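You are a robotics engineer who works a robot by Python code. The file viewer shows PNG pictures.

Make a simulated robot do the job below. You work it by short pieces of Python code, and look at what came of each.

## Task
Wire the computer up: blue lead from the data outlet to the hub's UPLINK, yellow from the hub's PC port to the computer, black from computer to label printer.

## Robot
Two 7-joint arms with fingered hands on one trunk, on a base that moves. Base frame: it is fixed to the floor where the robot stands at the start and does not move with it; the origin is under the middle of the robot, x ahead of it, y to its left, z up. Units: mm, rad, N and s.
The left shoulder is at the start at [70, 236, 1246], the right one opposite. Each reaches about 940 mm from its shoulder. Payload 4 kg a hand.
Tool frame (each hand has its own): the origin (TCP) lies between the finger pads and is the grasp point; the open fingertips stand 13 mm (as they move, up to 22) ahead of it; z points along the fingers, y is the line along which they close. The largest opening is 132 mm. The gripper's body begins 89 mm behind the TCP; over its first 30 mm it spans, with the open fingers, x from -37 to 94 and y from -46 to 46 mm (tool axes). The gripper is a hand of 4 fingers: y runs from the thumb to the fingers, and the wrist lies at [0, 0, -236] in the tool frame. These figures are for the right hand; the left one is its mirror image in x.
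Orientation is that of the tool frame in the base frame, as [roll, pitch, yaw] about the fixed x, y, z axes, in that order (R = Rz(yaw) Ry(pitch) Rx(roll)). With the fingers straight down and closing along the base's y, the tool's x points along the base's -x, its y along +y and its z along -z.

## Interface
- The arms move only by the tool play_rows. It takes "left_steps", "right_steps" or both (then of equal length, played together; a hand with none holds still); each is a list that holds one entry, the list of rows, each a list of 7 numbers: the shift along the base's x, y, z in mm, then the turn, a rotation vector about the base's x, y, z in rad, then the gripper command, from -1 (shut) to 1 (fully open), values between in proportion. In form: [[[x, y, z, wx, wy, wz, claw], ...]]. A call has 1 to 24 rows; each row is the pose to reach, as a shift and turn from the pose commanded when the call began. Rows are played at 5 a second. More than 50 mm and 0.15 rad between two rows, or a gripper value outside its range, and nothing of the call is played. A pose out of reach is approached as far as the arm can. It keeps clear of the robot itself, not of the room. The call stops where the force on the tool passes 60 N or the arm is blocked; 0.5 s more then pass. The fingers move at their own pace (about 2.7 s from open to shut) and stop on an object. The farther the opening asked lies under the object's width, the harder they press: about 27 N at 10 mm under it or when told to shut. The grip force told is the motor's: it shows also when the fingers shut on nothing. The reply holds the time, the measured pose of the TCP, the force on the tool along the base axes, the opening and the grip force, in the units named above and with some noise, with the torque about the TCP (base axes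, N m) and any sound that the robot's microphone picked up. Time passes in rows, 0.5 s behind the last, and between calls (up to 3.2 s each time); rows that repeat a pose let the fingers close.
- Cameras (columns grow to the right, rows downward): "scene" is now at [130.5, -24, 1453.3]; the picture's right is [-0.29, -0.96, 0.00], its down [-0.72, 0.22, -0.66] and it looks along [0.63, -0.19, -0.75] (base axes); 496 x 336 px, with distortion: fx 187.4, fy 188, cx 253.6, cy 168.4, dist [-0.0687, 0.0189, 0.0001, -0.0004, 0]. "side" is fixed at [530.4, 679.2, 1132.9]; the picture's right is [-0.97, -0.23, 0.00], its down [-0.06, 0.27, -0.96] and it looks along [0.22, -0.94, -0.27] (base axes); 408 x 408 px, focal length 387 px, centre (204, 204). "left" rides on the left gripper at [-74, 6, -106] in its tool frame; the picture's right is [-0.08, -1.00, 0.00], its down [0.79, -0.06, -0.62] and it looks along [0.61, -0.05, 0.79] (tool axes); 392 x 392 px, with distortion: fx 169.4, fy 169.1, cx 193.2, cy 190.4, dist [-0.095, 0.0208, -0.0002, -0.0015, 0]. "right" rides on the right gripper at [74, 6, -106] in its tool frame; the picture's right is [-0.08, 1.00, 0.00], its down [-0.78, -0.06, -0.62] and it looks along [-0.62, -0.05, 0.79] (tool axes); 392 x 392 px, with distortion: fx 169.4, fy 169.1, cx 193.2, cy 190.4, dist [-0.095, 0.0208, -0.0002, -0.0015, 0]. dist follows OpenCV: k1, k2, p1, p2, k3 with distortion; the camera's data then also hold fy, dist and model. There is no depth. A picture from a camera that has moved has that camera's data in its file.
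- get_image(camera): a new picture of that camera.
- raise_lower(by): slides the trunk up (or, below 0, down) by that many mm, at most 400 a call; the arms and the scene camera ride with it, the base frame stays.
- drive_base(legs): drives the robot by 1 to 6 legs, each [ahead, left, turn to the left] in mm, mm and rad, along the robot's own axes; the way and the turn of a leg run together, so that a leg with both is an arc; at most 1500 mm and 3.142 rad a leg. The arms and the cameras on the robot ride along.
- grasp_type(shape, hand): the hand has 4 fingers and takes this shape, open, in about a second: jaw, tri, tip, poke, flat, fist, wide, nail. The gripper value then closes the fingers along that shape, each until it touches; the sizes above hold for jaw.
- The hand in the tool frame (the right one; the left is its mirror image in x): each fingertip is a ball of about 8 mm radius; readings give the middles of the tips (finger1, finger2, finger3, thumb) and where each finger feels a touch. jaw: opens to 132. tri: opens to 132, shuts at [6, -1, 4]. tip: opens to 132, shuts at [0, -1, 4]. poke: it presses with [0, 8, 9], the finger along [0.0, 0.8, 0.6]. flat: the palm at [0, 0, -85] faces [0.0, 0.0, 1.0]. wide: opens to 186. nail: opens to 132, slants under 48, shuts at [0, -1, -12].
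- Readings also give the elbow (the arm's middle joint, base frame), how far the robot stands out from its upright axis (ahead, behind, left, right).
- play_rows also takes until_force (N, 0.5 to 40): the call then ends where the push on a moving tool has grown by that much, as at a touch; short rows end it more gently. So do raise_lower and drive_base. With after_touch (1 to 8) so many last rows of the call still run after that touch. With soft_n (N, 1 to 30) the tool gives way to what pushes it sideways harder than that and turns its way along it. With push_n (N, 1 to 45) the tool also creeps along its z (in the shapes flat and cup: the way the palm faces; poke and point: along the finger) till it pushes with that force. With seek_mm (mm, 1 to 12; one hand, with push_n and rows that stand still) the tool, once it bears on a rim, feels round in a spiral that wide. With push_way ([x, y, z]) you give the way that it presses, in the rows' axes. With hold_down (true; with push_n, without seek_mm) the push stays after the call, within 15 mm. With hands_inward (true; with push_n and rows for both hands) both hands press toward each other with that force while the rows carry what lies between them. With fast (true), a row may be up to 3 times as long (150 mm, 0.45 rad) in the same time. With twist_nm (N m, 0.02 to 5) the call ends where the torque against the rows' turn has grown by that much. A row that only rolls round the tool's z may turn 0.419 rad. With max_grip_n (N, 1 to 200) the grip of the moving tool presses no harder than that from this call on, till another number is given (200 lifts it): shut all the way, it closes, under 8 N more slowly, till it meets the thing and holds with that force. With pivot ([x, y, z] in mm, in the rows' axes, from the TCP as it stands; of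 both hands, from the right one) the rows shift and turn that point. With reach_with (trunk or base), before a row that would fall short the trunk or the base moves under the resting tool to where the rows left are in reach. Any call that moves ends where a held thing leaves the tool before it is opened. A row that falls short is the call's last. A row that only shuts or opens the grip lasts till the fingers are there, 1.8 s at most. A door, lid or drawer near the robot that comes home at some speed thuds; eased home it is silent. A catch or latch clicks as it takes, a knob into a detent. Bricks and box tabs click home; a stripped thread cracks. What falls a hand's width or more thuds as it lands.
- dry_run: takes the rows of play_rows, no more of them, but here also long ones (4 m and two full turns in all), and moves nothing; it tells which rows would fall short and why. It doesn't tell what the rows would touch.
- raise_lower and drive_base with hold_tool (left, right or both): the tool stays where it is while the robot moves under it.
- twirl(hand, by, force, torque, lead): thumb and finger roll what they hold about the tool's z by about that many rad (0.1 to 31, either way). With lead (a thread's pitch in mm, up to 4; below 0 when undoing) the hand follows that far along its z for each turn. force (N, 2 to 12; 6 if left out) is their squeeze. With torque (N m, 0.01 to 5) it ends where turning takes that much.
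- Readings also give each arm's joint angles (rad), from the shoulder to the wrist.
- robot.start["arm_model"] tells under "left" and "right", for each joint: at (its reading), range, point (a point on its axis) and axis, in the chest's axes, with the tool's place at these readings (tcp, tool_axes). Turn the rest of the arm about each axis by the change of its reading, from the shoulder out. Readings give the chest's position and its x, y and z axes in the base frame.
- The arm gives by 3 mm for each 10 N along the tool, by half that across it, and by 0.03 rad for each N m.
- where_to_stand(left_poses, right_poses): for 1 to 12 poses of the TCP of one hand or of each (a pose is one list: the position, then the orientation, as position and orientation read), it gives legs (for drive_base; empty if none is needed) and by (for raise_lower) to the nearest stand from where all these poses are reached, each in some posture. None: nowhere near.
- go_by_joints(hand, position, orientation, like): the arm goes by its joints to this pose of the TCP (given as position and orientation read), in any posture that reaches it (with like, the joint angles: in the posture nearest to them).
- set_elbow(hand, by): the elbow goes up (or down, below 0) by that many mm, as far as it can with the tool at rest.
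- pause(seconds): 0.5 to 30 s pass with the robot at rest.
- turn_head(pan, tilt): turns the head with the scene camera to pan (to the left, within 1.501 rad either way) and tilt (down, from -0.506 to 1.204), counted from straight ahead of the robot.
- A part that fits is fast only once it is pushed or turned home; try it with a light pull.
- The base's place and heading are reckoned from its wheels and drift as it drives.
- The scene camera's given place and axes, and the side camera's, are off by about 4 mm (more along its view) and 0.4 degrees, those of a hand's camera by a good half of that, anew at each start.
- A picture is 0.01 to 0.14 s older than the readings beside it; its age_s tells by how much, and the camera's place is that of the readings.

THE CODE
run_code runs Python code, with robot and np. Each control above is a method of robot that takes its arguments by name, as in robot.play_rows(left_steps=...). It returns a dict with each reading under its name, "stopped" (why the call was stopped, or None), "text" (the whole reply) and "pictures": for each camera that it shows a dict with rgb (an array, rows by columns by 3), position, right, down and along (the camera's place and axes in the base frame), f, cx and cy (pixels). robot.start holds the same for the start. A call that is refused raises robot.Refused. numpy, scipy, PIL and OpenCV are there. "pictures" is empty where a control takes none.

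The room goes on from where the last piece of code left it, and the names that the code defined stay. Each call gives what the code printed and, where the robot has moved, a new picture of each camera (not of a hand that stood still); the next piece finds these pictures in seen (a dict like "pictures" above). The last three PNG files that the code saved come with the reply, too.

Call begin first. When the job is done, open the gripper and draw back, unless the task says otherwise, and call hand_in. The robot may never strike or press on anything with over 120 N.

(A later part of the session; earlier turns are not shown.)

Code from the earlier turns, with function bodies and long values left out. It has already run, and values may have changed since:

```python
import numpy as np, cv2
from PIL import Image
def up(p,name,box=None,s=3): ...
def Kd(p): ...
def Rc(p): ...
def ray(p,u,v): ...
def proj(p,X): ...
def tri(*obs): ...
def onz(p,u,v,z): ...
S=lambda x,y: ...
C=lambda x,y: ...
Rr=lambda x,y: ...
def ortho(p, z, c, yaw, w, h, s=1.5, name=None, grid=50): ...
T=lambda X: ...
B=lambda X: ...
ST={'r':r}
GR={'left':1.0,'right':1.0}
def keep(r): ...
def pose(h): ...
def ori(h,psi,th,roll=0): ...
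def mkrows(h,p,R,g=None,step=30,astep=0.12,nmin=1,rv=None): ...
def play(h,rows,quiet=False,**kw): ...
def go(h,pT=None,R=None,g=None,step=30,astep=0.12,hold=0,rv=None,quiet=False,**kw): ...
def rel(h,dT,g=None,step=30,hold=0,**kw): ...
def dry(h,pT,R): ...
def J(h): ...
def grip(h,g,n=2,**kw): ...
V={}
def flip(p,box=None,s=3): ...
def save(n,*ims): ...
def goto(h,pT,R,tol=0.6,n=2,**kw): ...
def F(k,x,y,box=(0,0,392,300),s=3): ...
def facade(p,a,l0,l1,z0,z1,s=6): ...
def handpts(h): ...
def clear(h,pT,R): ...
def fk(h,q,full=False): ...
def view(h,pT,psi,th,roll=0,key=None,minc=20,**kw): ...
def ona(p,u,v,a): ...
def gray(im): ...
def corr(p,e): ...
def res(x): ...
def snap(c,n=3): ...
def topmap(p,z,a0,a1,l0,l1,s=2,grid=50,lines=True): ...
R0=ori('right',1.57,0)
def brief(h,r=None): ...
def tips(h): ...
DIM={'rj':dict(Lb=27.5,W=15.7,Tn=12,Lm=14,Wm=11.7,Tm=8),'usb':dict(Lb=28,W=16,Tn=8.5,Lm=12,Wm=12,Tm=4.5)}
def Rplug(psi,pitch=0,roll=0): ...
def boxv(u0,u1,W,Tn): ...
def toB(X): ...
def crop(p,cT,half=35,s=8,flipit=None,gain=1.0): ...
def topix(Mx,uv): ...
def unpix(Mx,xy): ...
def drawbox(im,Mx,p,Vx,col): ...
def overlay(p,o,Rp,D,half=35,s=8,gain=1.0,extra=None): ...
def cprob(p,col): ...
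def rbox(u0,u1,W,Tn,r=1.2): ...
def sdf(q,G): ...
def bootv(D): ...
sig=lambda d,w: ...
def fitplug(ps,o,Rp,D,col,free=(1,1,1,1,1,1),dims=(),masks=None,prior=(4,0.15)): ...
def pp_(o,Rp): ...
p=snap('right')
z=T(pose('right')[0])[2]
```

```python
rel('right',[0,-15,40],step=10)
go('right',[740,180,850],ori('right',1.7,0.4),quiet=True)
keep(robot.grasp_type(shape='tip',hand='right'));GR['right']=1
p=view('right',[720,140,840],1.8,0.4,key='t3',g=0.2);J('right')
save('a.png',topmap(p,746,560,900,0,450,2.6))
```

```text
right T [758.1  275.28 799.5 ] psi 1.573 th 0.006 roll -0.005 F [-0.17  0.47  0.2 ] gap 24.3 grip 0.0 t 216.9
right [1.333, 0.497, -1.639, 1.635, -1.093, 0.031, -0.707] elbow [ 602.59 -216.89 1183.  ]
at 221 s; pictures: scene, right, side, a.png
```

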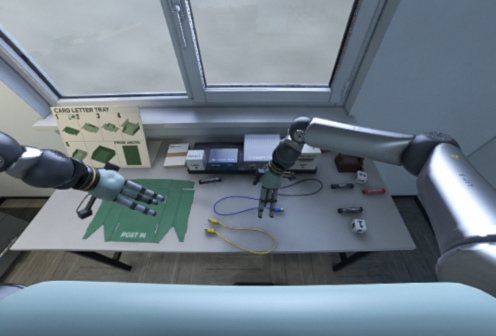

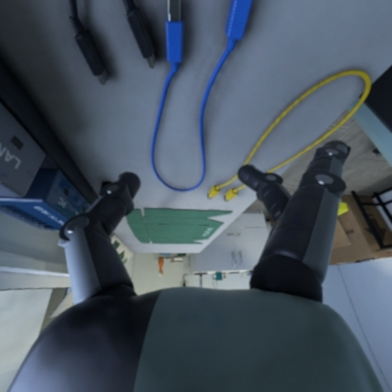

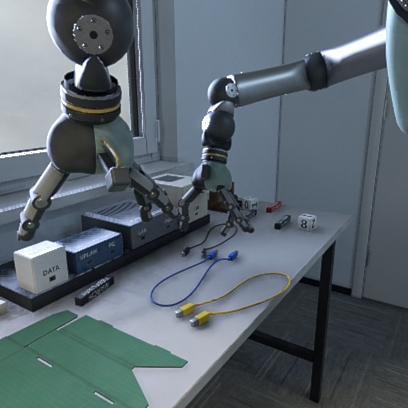

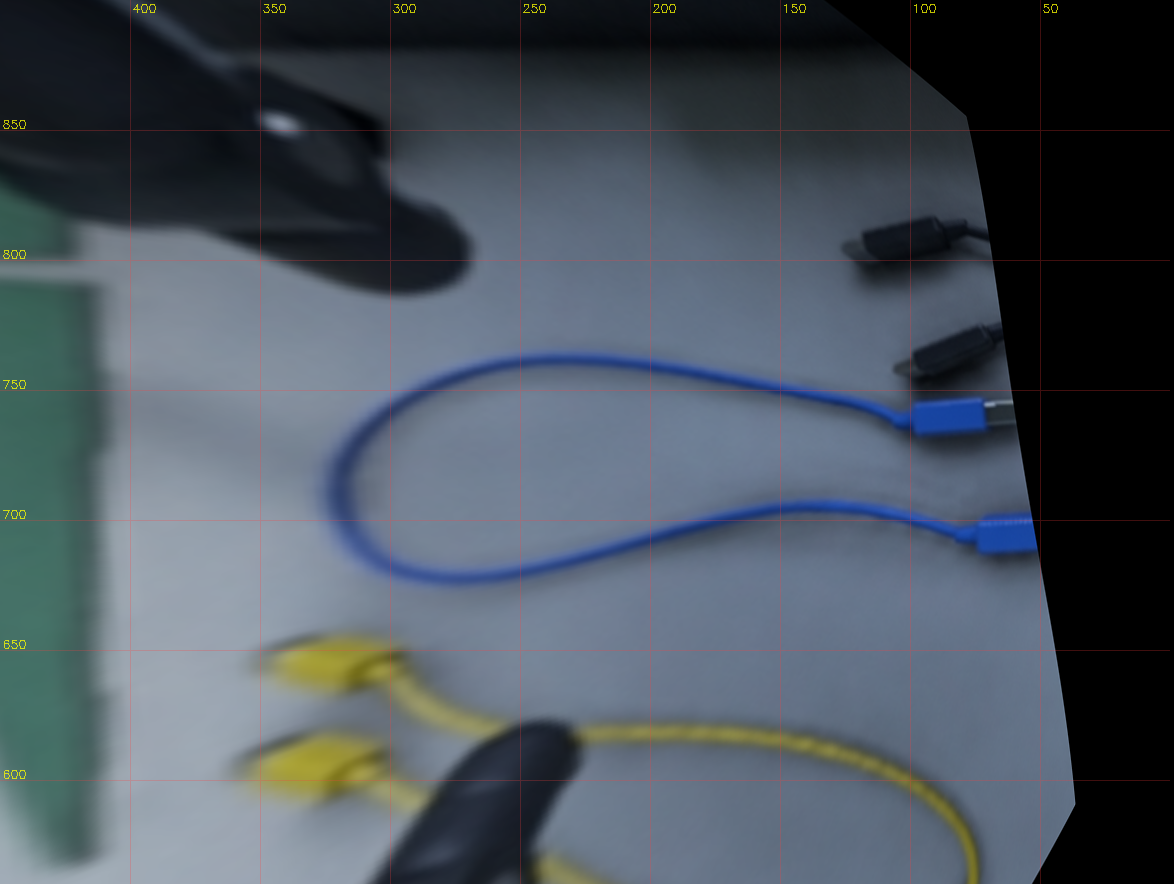

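```python
def handsph(h,gap):
    S_=[]
    def chain(*pts):
        for (p,r1),(q,r2) in zip(pts[:-1],pts[1:]):
            for t in np.linspace(0,1,5): S_.append(np.r_[np.array(p)*(1-t)+np.array(q)*t,r1*(1-t)+r2*t])
    y=gap/2
    chain(([0,y+8,5],8.5),([0,y+28,-4],10),([0,y+42,-36],12),([0,30,-88],13))
    chain(([0,-y-9,3],9.5),([0,-y-22,-17],11),([0,-y-38,-46],14),([0,-28,-90],15))
    for x_ in(-23,23): chain(([x_,99,-8],9),([x_,82,-22],10),([x_,64,-46],12),([x_,30,-88],13))
    for x_ in(-13,13):
        for y_ in(-21,0,21): S_.append([x_,y_,-112,25])
    S_+=[[0,0,-140,38],[0,0,-180,36],[0,0,-236,50],[78,6,-108,22]]
    S_=np.array(S_)
    if h=='left':S_[:,0]*=-1
    return S_
def sphT(h,pT,R,gap):
    S_=handsph(h,gap);return np.array(pT)+T(S_[:,:3]@R.T),S_[:,3]
def hh(pl,Rl,gl,pr,Rr_,gr):
    a,ra=sphT('left',pl,Rl,gl);b,rb=sphT('right',pr,Rr_,gr)
    d=np.linalg.norm(a[:,None]-b[None],axis=2)-ra[:,None]-rb[None];i,j=np.unravel_index(d.argmin(),d.shape)
    d2=d.copy();d2[:30,:30]=99
    return round(d.min(),1),(int(i),int(j)),round(d2.min(),1)
def tcp_for(pinchT,R): return np.array(pinchT)-T(R@np.array([0,-0.5,4.0]))
o=np.array([760,150,900.])
for thg in (0.45,0.55):
  for thr in (0.7,0.8):
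    for rg,rr_ in [(-np.pi/2,0),(np.pi/2,0)]:
        Rg=ori('right',np.pi/2,thg,rg);Rr_=ori('left',-np.pi/2,thr,rr_)
        print(thg,thr,round(rg,2),'giver z',T(Rg[:,2]),hh(tcp_for(o+[0,20,0],Rr_),Rr_,15,tcp_for(o+[0,4,0],Rg),Rg,11))
Rg=ori('right',1.61,0.5)
view('right',[741,85,800],1.61,0.5,key='u1',g=-0.3)
view('right',[700,75,800],1.1,0.5,key='u2')
o1,Rp1,_,e=fitplug([V['u1'],V['u2'],V['t3']],[740.5,72,747.5],Rplug(-1.53,0,np.pi/2),DIM['rj'],'blue');pp_(o1,Rp1);print(e)
save('a.png',*[overlay(V[k],o1,Rp1,DIM['rj'],40,7)[0] for k in ['u1','u2']])
```

```text
0.45 0.7 -1.57 giver z [ 0.9   0.43 -0.  ] (np.float64(8.4), (0, 15), np.float64(12.3))
0.45 0.7 1.57 giver z [-0.9   0.43 -0.  ] (np.float64(8.2), (15, 15), np.float64(30.6))
0.45 0.8 -1.57 giver z [ 0.9   0.43 -0.  ] (np.float64(8.3), (0, 15), np.float64(14.7))
0.45 0.8 1.57 giver z [-0.9   0.43 -0.  ] (np.float64(8.2), (15, 15), np.float64(35.4))
0.55 0.7 -1.57 giver z [ 0.85  0.52 -0.  ] (np.float64(8.4), (0, 15), np.float64(22.1))
0.55 0.7 1.57 giver z [-0.85  0.52 -0.  ] (np.float64(8.2), (15, 15), np.float64(33.5))
0.55 0.8 -1.57 giver z [ 0.85  0.52 -0.  ] (np.float64(8.4), (0, 15), np.float64(24.6))
0.55 0.8 1.57 giver z [-0.85  0.52 -0.  ] (np.float64(8.3), (15, 15), np.float64(39.4))
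plug o [740.83  70.75 743.1 ] psi -1.473 pitch -0.143 roll 1.185
0.28773683943659395
at 225 s; pictures: scene, right, side, a.png
```

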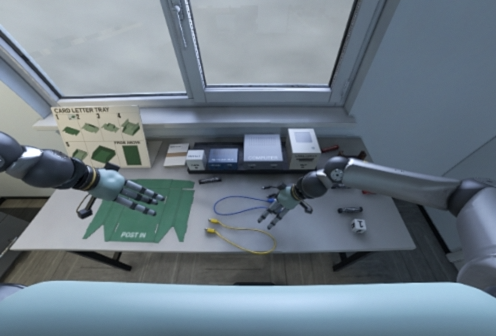

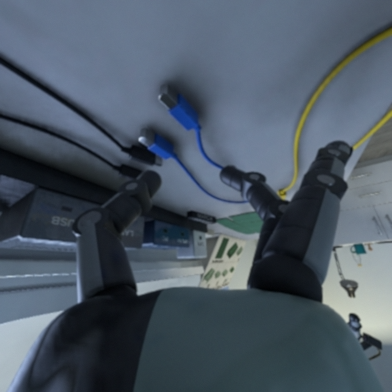

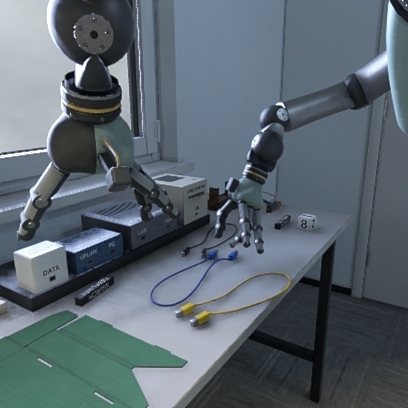

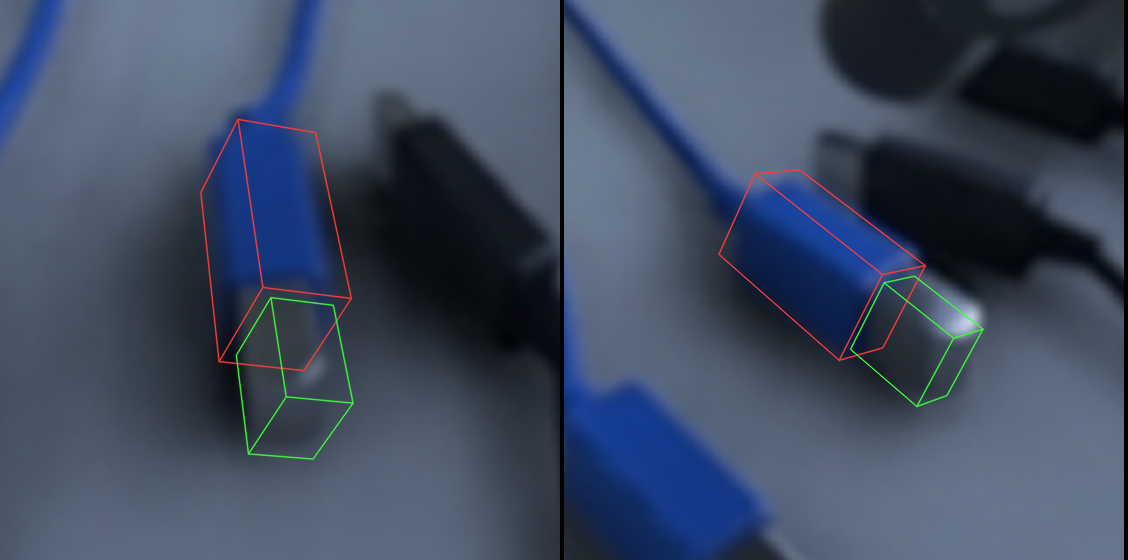

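```python
def cprob(p,col):
    im=p['rgb'].astype(np.float32)+4;r_,g_,b_=im[...,0],im[...,1],im[...,2]
    if col=='blue':
        v=(b_-r_)/(b_+r_);bg=np.median(v[40:260,100:300]);return np.clip((v-bg-0.10)/0.26,0,1)
    if col=='yellow':
        m=(r_+g_)/2;v=(m-b_)/(m+b_);bg=np.median(v[40:260,100:300]);return np.clip((v-bg-0.12)/0.36,0,1)
o1,Rp1,_,e=fitplug([V['u1'],V['u2'],V['t3']],[740.5,72,747.5],Rplug(-1.53,0,np.pi/2),DIM['rj'],'blue',free=(1,0,1,0,1,0));pp_(o1,Rp1);print(e)
save('a.png',*[overlay(V[k],o1,Rp1,DIM['rj'],40,7)[0] for k in ['u1','u2']])
o,Rp,_,e=fitplug([V['u1'],V['u2'],V['t3']],o1,Rp1,DIM['rj'],'blue');pp_(o,Rp);print(e)
```

```text
plug o [740.55  70.08 747.5 ] psi -1.459 pitch -0.000 roll 1.571
0.3255400790092801
plug o [740.78  71.18 744.52] psi -1.474 pitch -0.028 roll 1.352
0.22368188335971484
at 225 s; pictures: a.png
```

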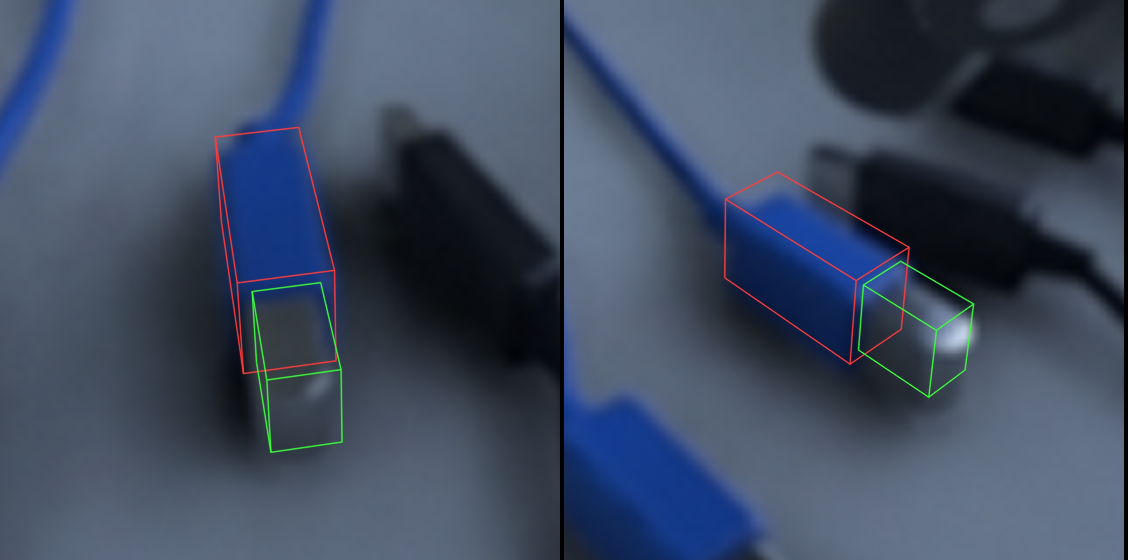

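```python
o1=np.array([740.6,71,747.5]);Rp1=Rplug(-1.47,0,np.pi/2)
Rg=ori('right',-1.47+np.pi,0.5)
pin=o1+Rp1[:,0]*5
t=tcp_for(pin,Rg);t[2]=778
go('right',t+[0,0,20],Rg,g=-0.7,quiet=True)
goto('right',t,Rg,tol=1.0)
p=snap('right');V['u3']=p
tp=tips('right');print(tp)
low=tp[[1,3]]-[0,0,22]
save('a.png',overlay(p,o1,Rp1,DIM['rj'],60,7,extra=np.r_[tp[[1,3]],low])[0])
```

```text
right T [740.75  61.97 779.6 ] psi 1.678 th 0.495 roll -0.007 F [-0.28 -0.1  -0.4 ] gap 18.2 grip 0.2 t 228.9
[[641.48  25.51 778.83]
 [722.59  61.83 774.88]
 [639.94  66.63 798.17]
 [759.57  65.79 775.58]]
at 229 s; pictures: scene, right, side, a.png
```

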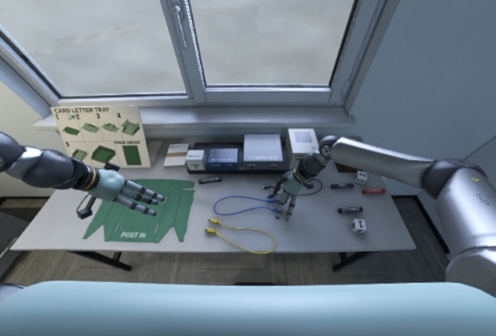

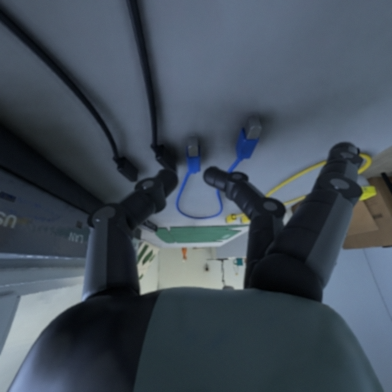

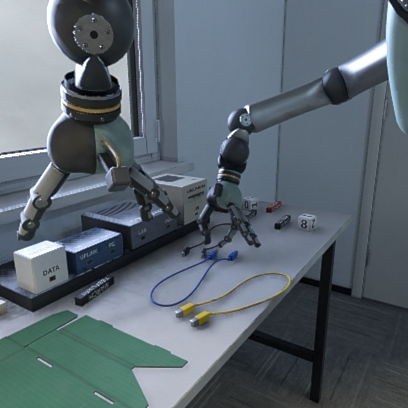

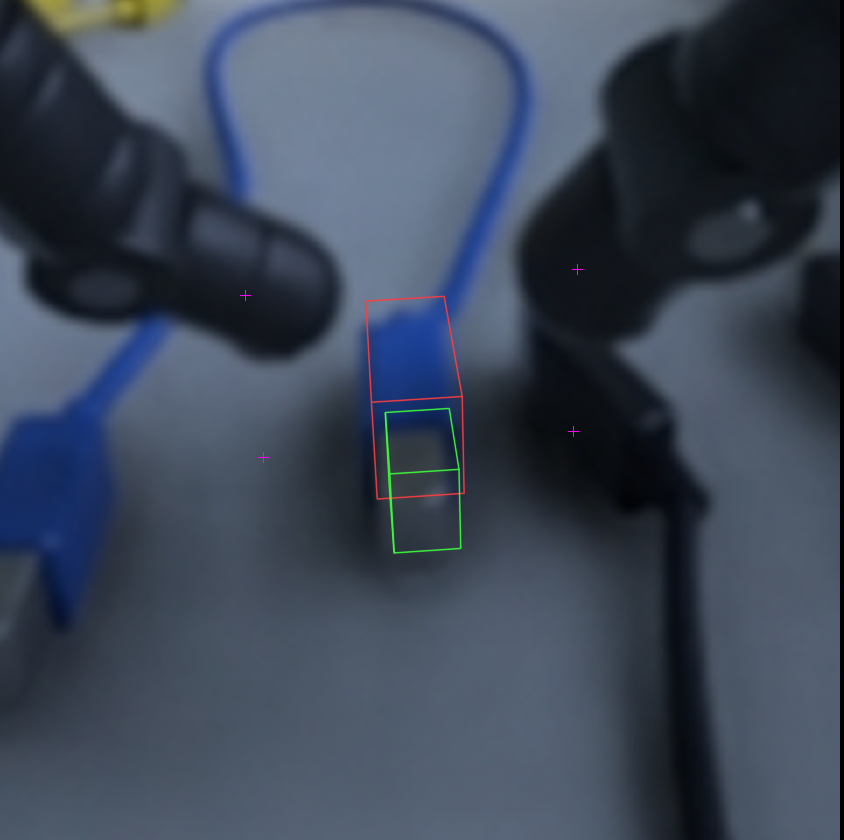

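```python
r=rel('right',[-1.5,2,-12],step=4,until_force=3)
r=rel('right',[0,0,-16],step=2,until_force=3)
print(r.get('right_touch'))
p=snap('right')
save('a.png',overlay(p,o1-[0,0,1.5],Rp1,DIM['rj'],60,7)[0],crop(snap('side'),o1,35,12)[0])
```

```text
right T [740.6   64.37 768.  ] psi 1.678 th 0.495 roll -0.007 F [ 0.54 -0.01  0.5 ] gap 18.2 grip 0.0 t 230.2
right T [740.84  65.74 754.9 ] psi 1.678 th 0.495 roll -0.007 F [-0.02  0.63 -0.3 ] gap 19.3 grip 0.0 t 232.4
    ["stopped in row 8 (right hand): the force on the tool changed by as much as was asked; the commanded pose now lies on the row's line, as far along as the tool got"]
None
at 232 s; pictures: scene, right, side, a.png
```

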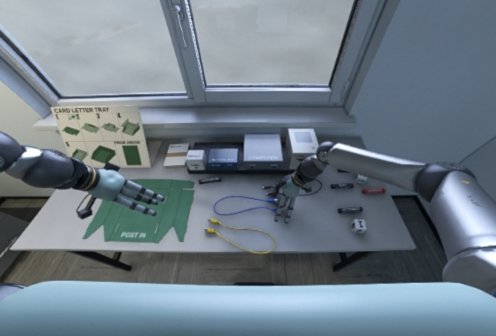

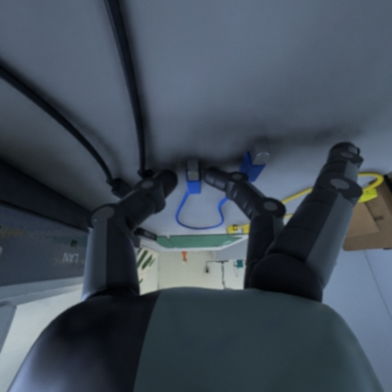

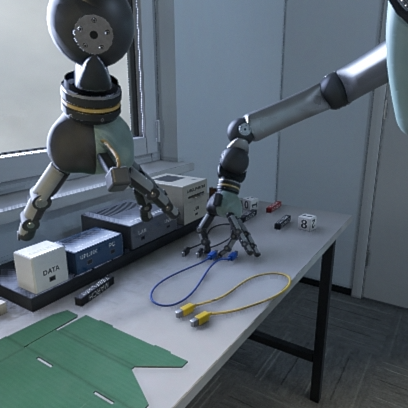

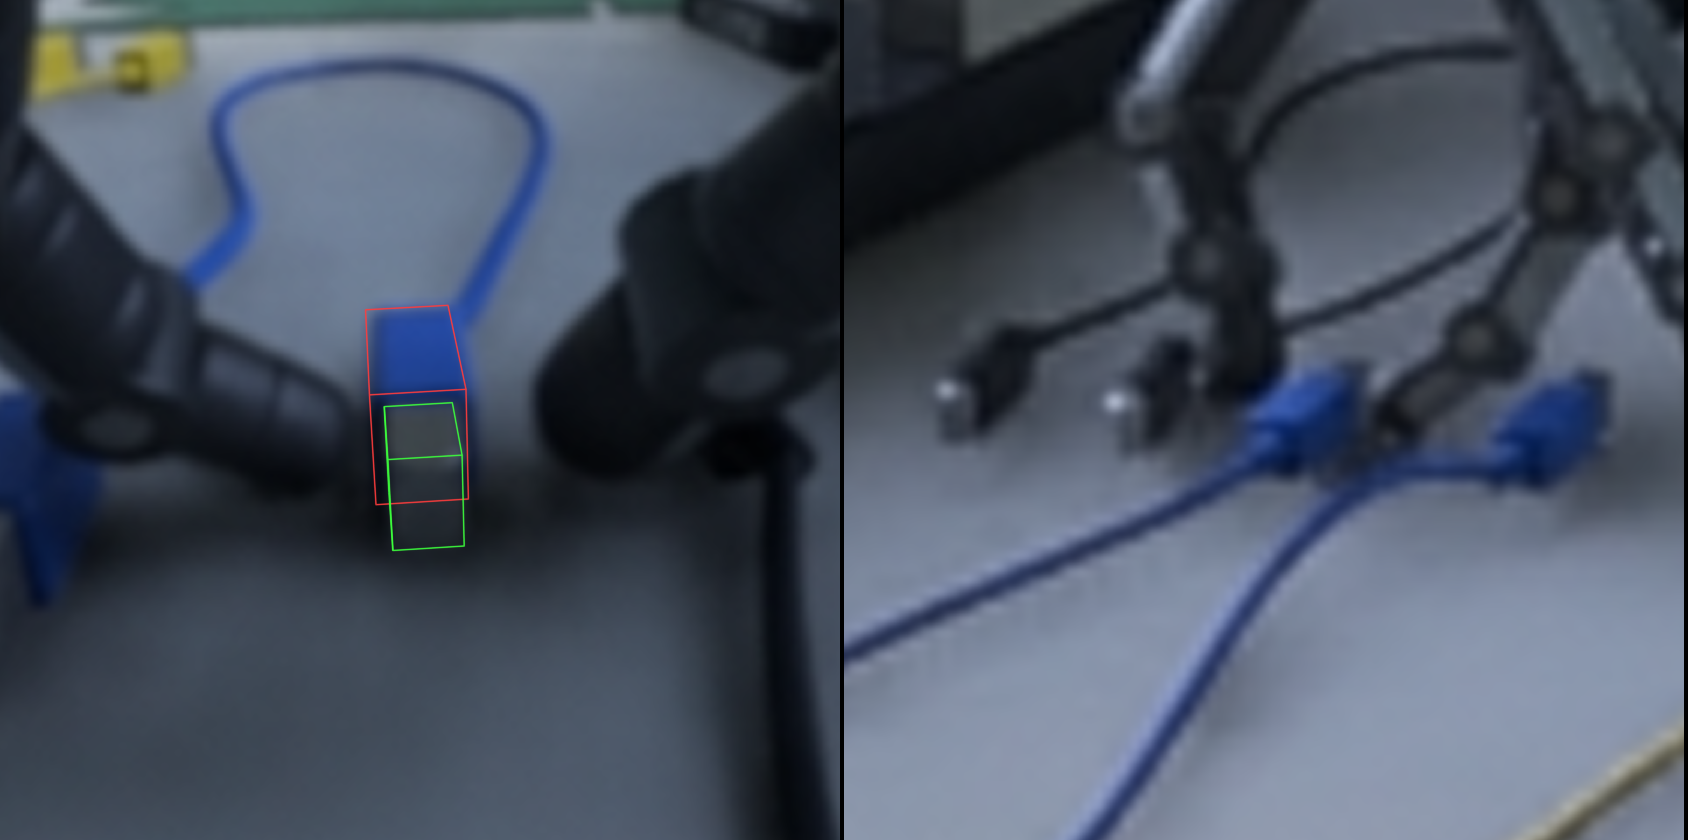

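```python
r=rel('right',[-2,8,0.3],step=3,hold=1)
r=rel('right',[0,0,-0.8],hold=2);print(r.get('right_touch'),tips('right'))
r=grip('right',-1,4,max_grip_n=14);brief('right');print(r.get('right_touch'),r['right_fingertips'])
p=snap('right')
save('a.png',overlay(p,o1-[0,0,1.5],Rp1,DIM['rj'],60,7)[0],crop(snap('side'),o1,35,12)[0])
```

```text
right T [737.91  72.44 756.  ] psi 1.678 th 0.495 roll -0.007 F [0. 0. 1.] gap 19.3 grip 0.0 t 233.5
right T [737.89  72.22 755.6 ] psi 1.677 th 0.498 roll -0.008 F [-0.01 -0.54  0.8 ] gap 19.3 grip 0.0 t 234.2
[None, None, None, [5.2, -23.3, 12.7]] [[638.6   35.8  754.66]
 [719.73  72.1  750.87]
 [637.08  76.87 774.12]
 [757.09  75.3  752.2 ]]
right T [737.73  72.06 755.5 ] psi 1.678 th 0.496 roll -0.007 F [ 0.76 -0.04  1.  ] gap 9.3 grip 6.2 t 235.5
[None, [-0.1, 5.7, 5.4], None, [0.6, -9.2, 4.7]] [[23.1, 96.5, -6.1], [0.1, 10.5, 5.3], [-22.3, 92.1, -2.8], [-0.3, -13.8, 3.0]]
at 236 s; pictures: scene, right, side, a.png
```

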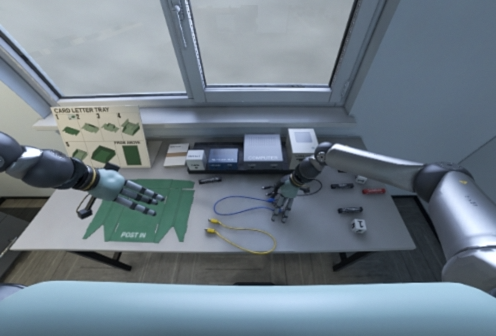

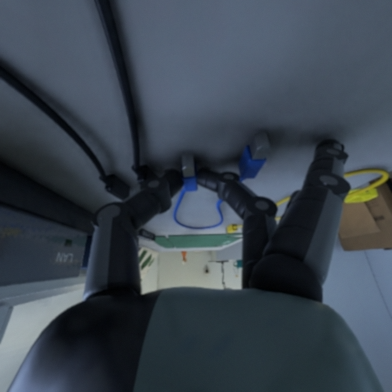

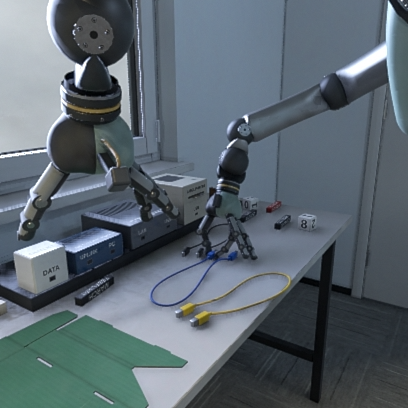

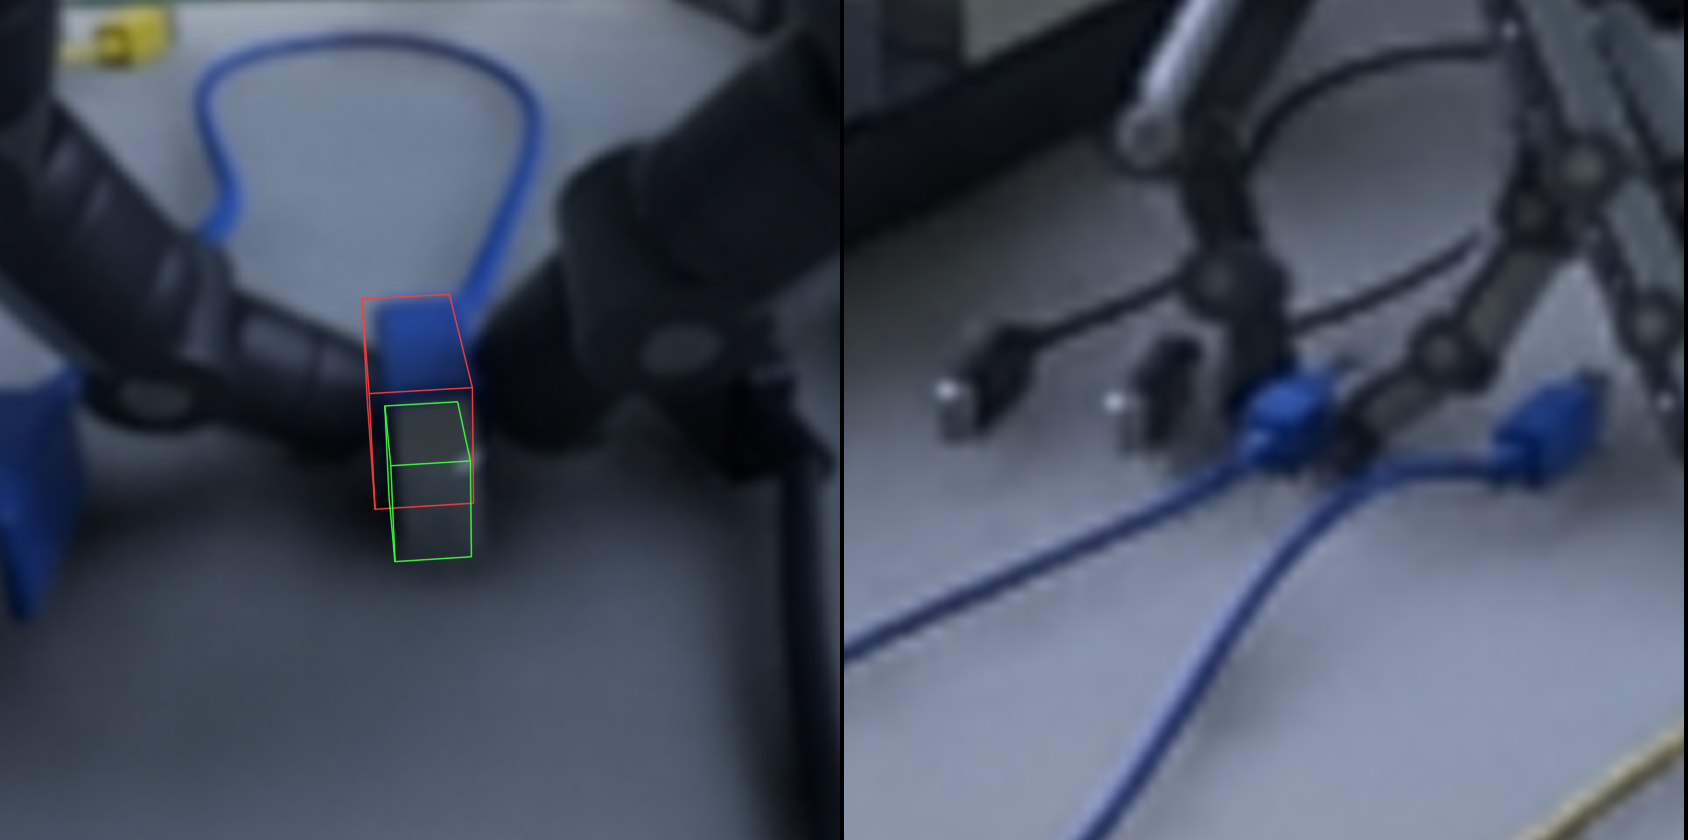

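```python
r=grip('right',-1,3);brief('right')
r=rel('right',[0,0,40],step=8,hold=2);print(r.get('right_touch'),r['right_fingertips'])
p=snap('right');c=T(pose('right')[0])
save('a.png',crop(p,c,60,7)[0],crop(snap('side'),c,35,12)[0])
```

```text
right T [737.83  71.24 756.4 ] psi 1.680 th 0.493 roll 0.002 F [-0.32 -0.01  2.9 ] gap 9.4 grip 13.6 t 236.6
right T [739.02  72.32 796.1 ] psi 1.678 th 0.494 roll -0.005 F [-0.07  0.19  0.5 ] gap 9.8 grip 6.3 t 238.2
[None, [-0.2, 5.4, 4.7], None, [0.3, -7.0, 3.2]] [[22.9, 78.3, 4.4], [0.1, 10.5, 5.3], [-22.9, 77.0, 3.5], [-0.3, -13.8, 3.0]]
at 238 s; pictures: scene, right, side, a.png
```

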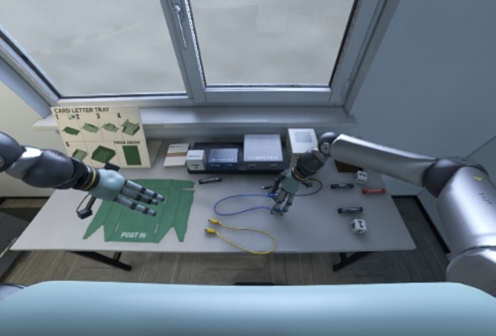

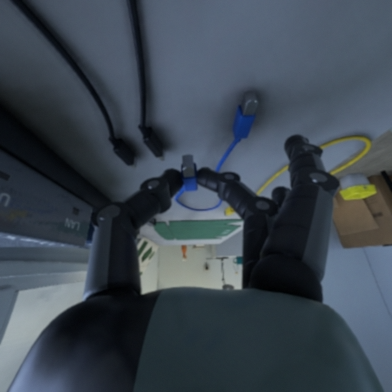

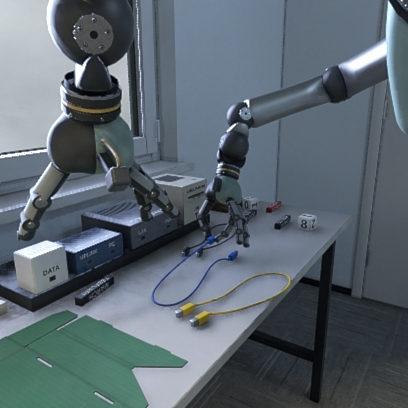

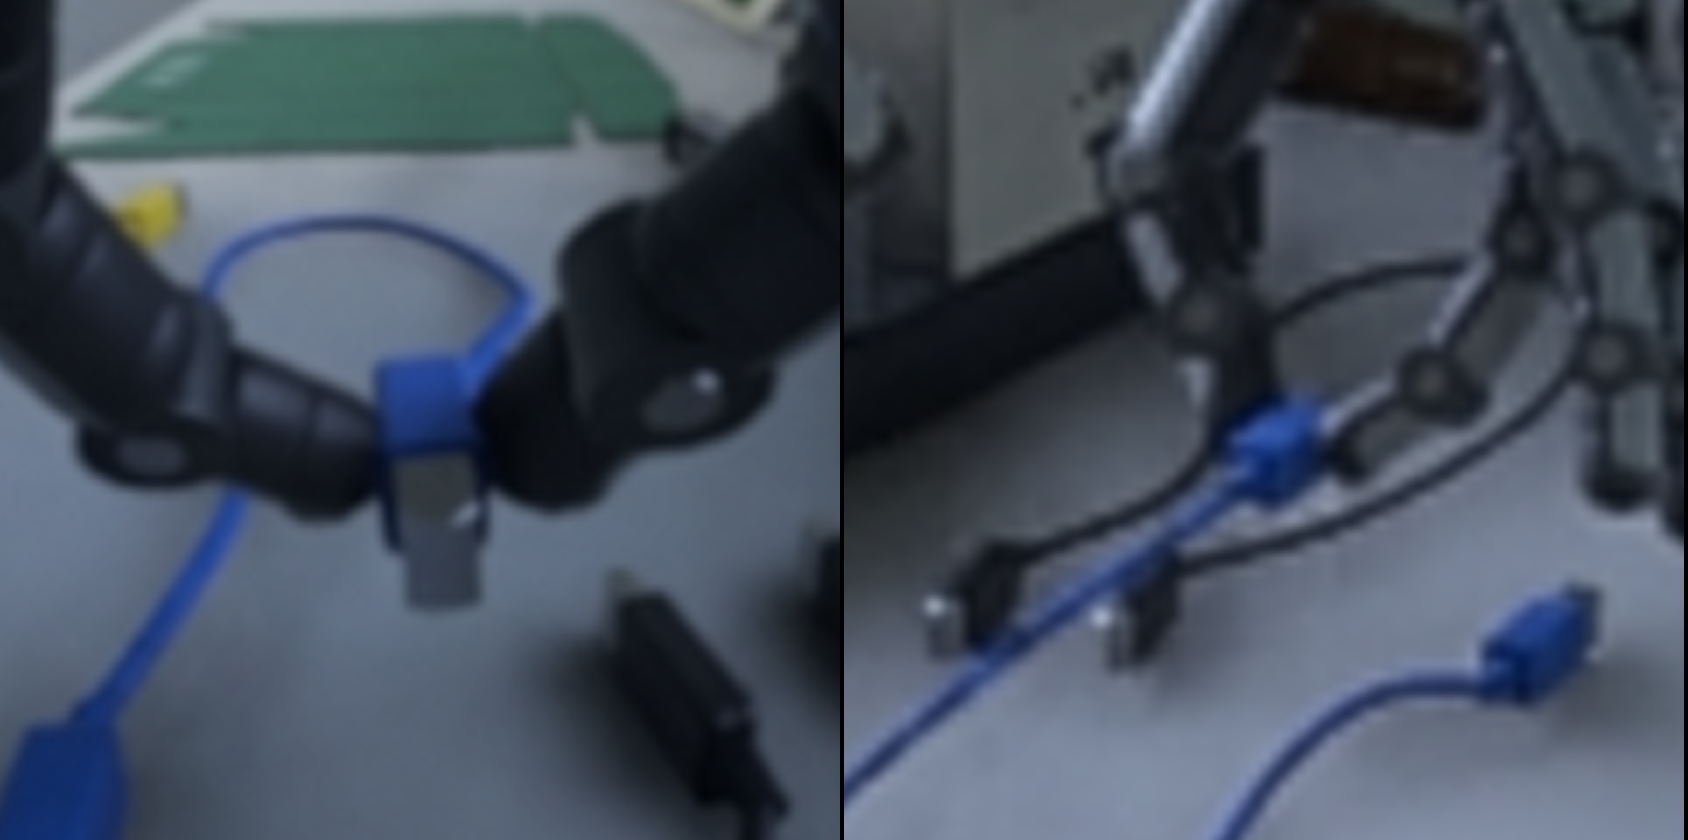

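```python
r=grip('right',-1,3,max_grip_n=24);brief('right');print(r['right_fingertips'])
go('right',[745,120,880],ori('right',np.pi/2,0.5),step=15)
Rh=ori('right',np.pi/2,0.55,-np.pi/2)
dry('right',[750,170,880],Rh)
dry('left',[750,215,885],ori('left',-np.pi/2,0.75))
```

```text
right T [738.89  72.38 795.9 ] psi 1.678 th 0.494 roll -0.005 F [0.64 0.56 0.8 ] gap 9.7 grip 10.5 t 238.9
[[22.9, 78.3, 4.4], [0.1, 10.5, 5.3], [-23.5, 78.4, 4.5], [-0.3, -13.8, 3.0]]
right T [745.05 119.4  878.1 ] psi 1.567 th 0.503 roll -0.004 F [-0.57  0.11 -0.1 ] gap 9.7 grip 11.3 t 240.9
every row is in reach
right fingertips at the last pose, as now bent (base frame): [[770.0, -124.0, 803.0], [767.0, -101.0, 870.0], [761.0, -79.0, 803.0], [765.0, -102.0, 895.0]]
every row is in reach
left fingertips at the last pose, as now bent (base frame): [[691.0, -2.0, 878.0], [707.0, -39.0, 881.0], [679.0, -34.0, 909.0], [848.0, -90.0, 882.0]]
at 241 s; pictures: scene, right, side
```

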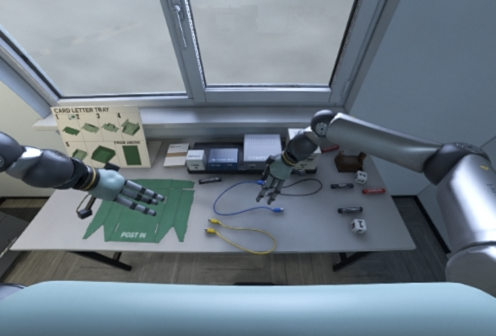

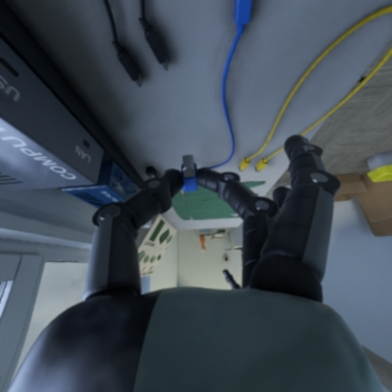

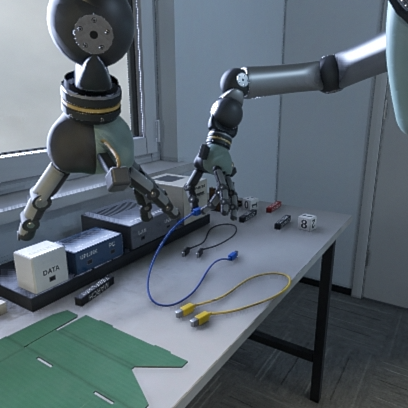

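```python
go('right',[750,170,885],Rh,astep=0.09,hold=2);J('right')
Rl=ori('left',-np.pi/2,0.75)
go('left',[740,330,940],Rl,g=-0.1,quiet=True)
view('left',[750,250,915],-np.pi/2,0.75,key='h1');J('left')
c=T(pose('right')[0])
save('a.png',crop(V['h1'],c,60,7)[0],crop(snap('right'),c,60,7)[0])
```

```text
right T [748.99 170.92 886.  ] psi 2.236 th -1.486 roll -1.562 F [ 0.85 -0.86 -1.2 ] gap 9.5 grip 10.8 t 245.0
right [0.695, 0.576, -1.897, 1.789, 1.089, -0.279, -2.48] elbow [ 483.74 -242.76 1022.4 ]
left [1.62, 0.855, -2.021, 1.775, -0.539, 0.396, -0.56] elbow [ 541.63  635.02 1266.5 ]
at 249 s; pictures: scene, right, left, side, a.png
```

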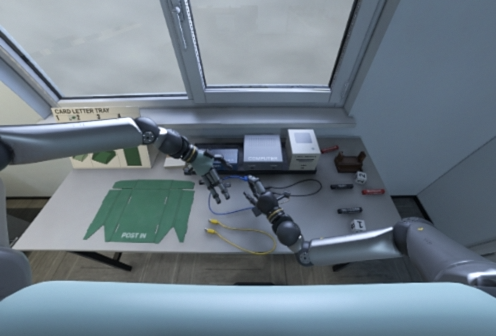

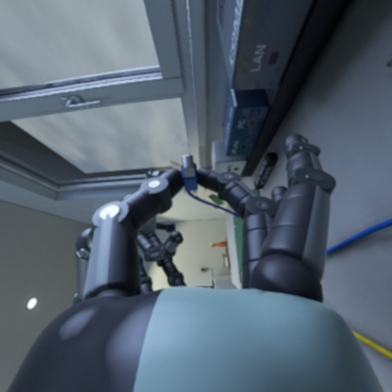

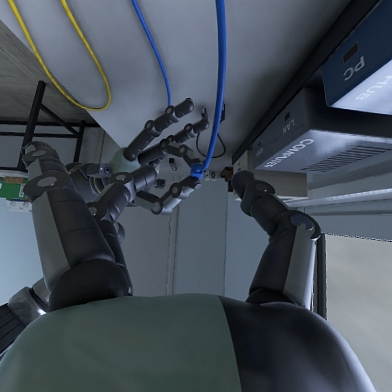

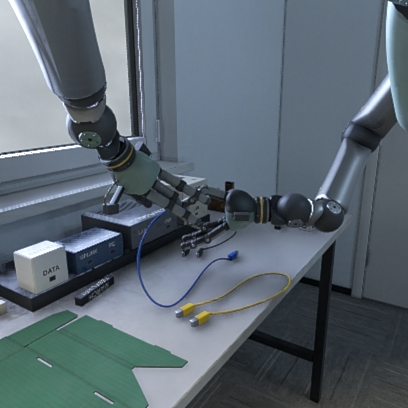

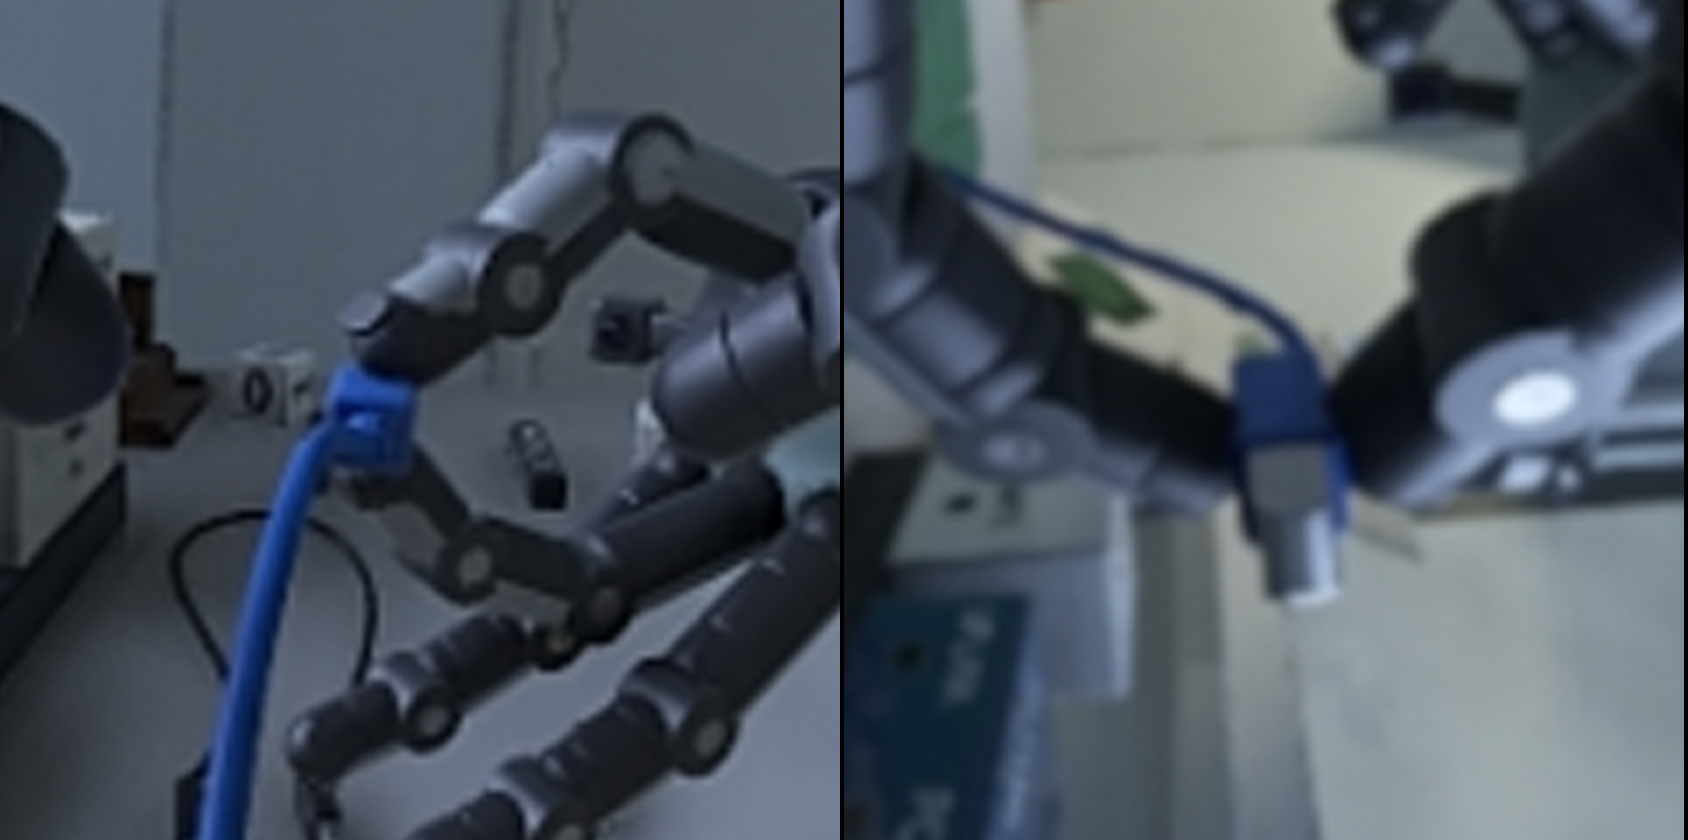

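```python
def hh_now(pl=None,Rl=None,gl=None,pr=None,Rr_=None,gr=None):
    r=ST['r'];a,b=pose('left');c,d=pose('right')
    return hh(T(a) if pl is None else pl,b if Rl is None else Rl,r['left_finger_gap'] if gl is None else gl,T(c) if pr is None else pr,d if Rr_ is None else Rr_,r['right_finger_gap'] if gr is None else gr)
for k,pT,psi,th in [('h2',[752,205,935],-np.pi/2,0.35),('h3',[765,215,915],-2.05,0.55)]:
    c=hh_now(pT,ori('left',psi,th));print(c)
    if c[0]>10: view('left',pT,psi,th,key=k)
pr,Rr_=pose('right');pinch=T(pr+Rr_@[0,-1,4.2]);print(pinch)
o,Rp,_,e=fitplug([V['h1'],V['h2'],V['h3']],pinch+[2,-4,0],Rplug(-np.pi/2-0.1,0,0),DIM['rj'],'blue');pp_(o,Rp);print(e)
save('a.png',*[overlay(V[k],o,Rp,DIM['rj'],30,8)[0] for k in ['h1','h2','h3']])
```

```text
(np.float64(29.1), (0, 21), np.float64(43.2))
(np.float64(34.9), (15, 15), np.float64(78.6))
[752.82 172.71 887.1 ]
plug o [757.02 167.36 887.74] psi -1.539 pitch 0.046 roll 0.124
0.311116455286936
at 253 s; pictures: scene, left, side, a.png
```

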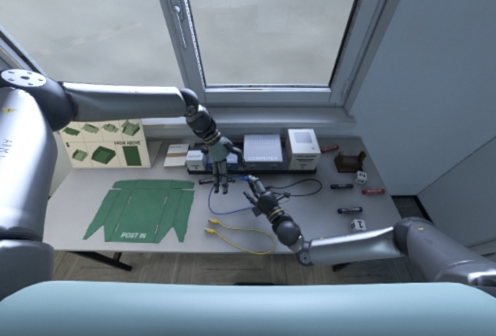

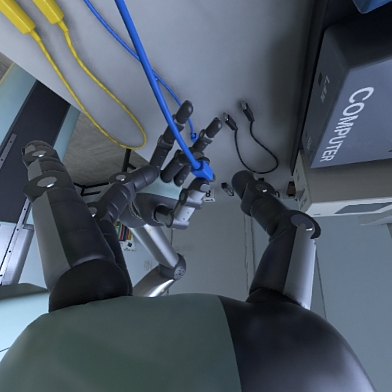

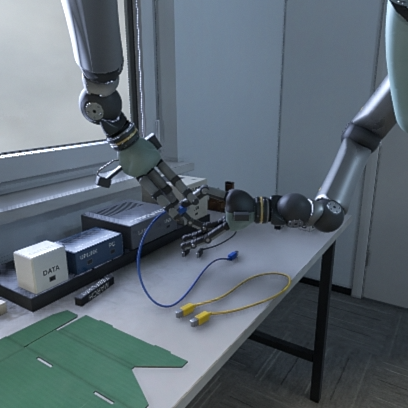

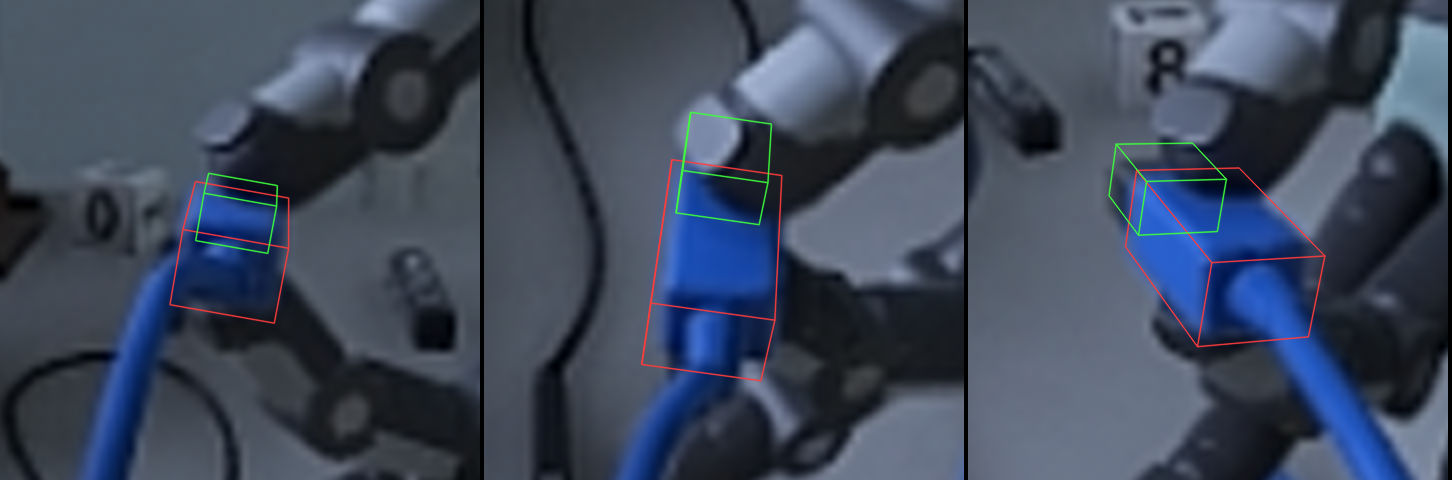

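```python
CR={}
def crops(name,ks,cT,half=20,s=12,gain=1.3):
    ims=[]
    for k in ks:
        im,Mx=crop(V[k],cT,half,s,gain=gain);CR[k]=Mx
        for g in range(0,im.shape[0],50):
            cv2.line(im,(g,0),(g,6),(255,255,0),1);cv2.line(im,(0,g),(6,g),(255,255,0),1)
            if g%100==0 and g: cv2.putText(im,str(g),(g-12,18),0,.35,(255,255,0));cv2.putText(im,str(g),(8,g+4),0,.35,(255,255,0))
        ims.append(im)
    Image.fromarray(np.hstack(ims)).save(name)
crops('a.png',['h1','h2','h3'],o-Rp[:,0]*15,25,10)
```

```text
at 253 s; pictures: a.png
```

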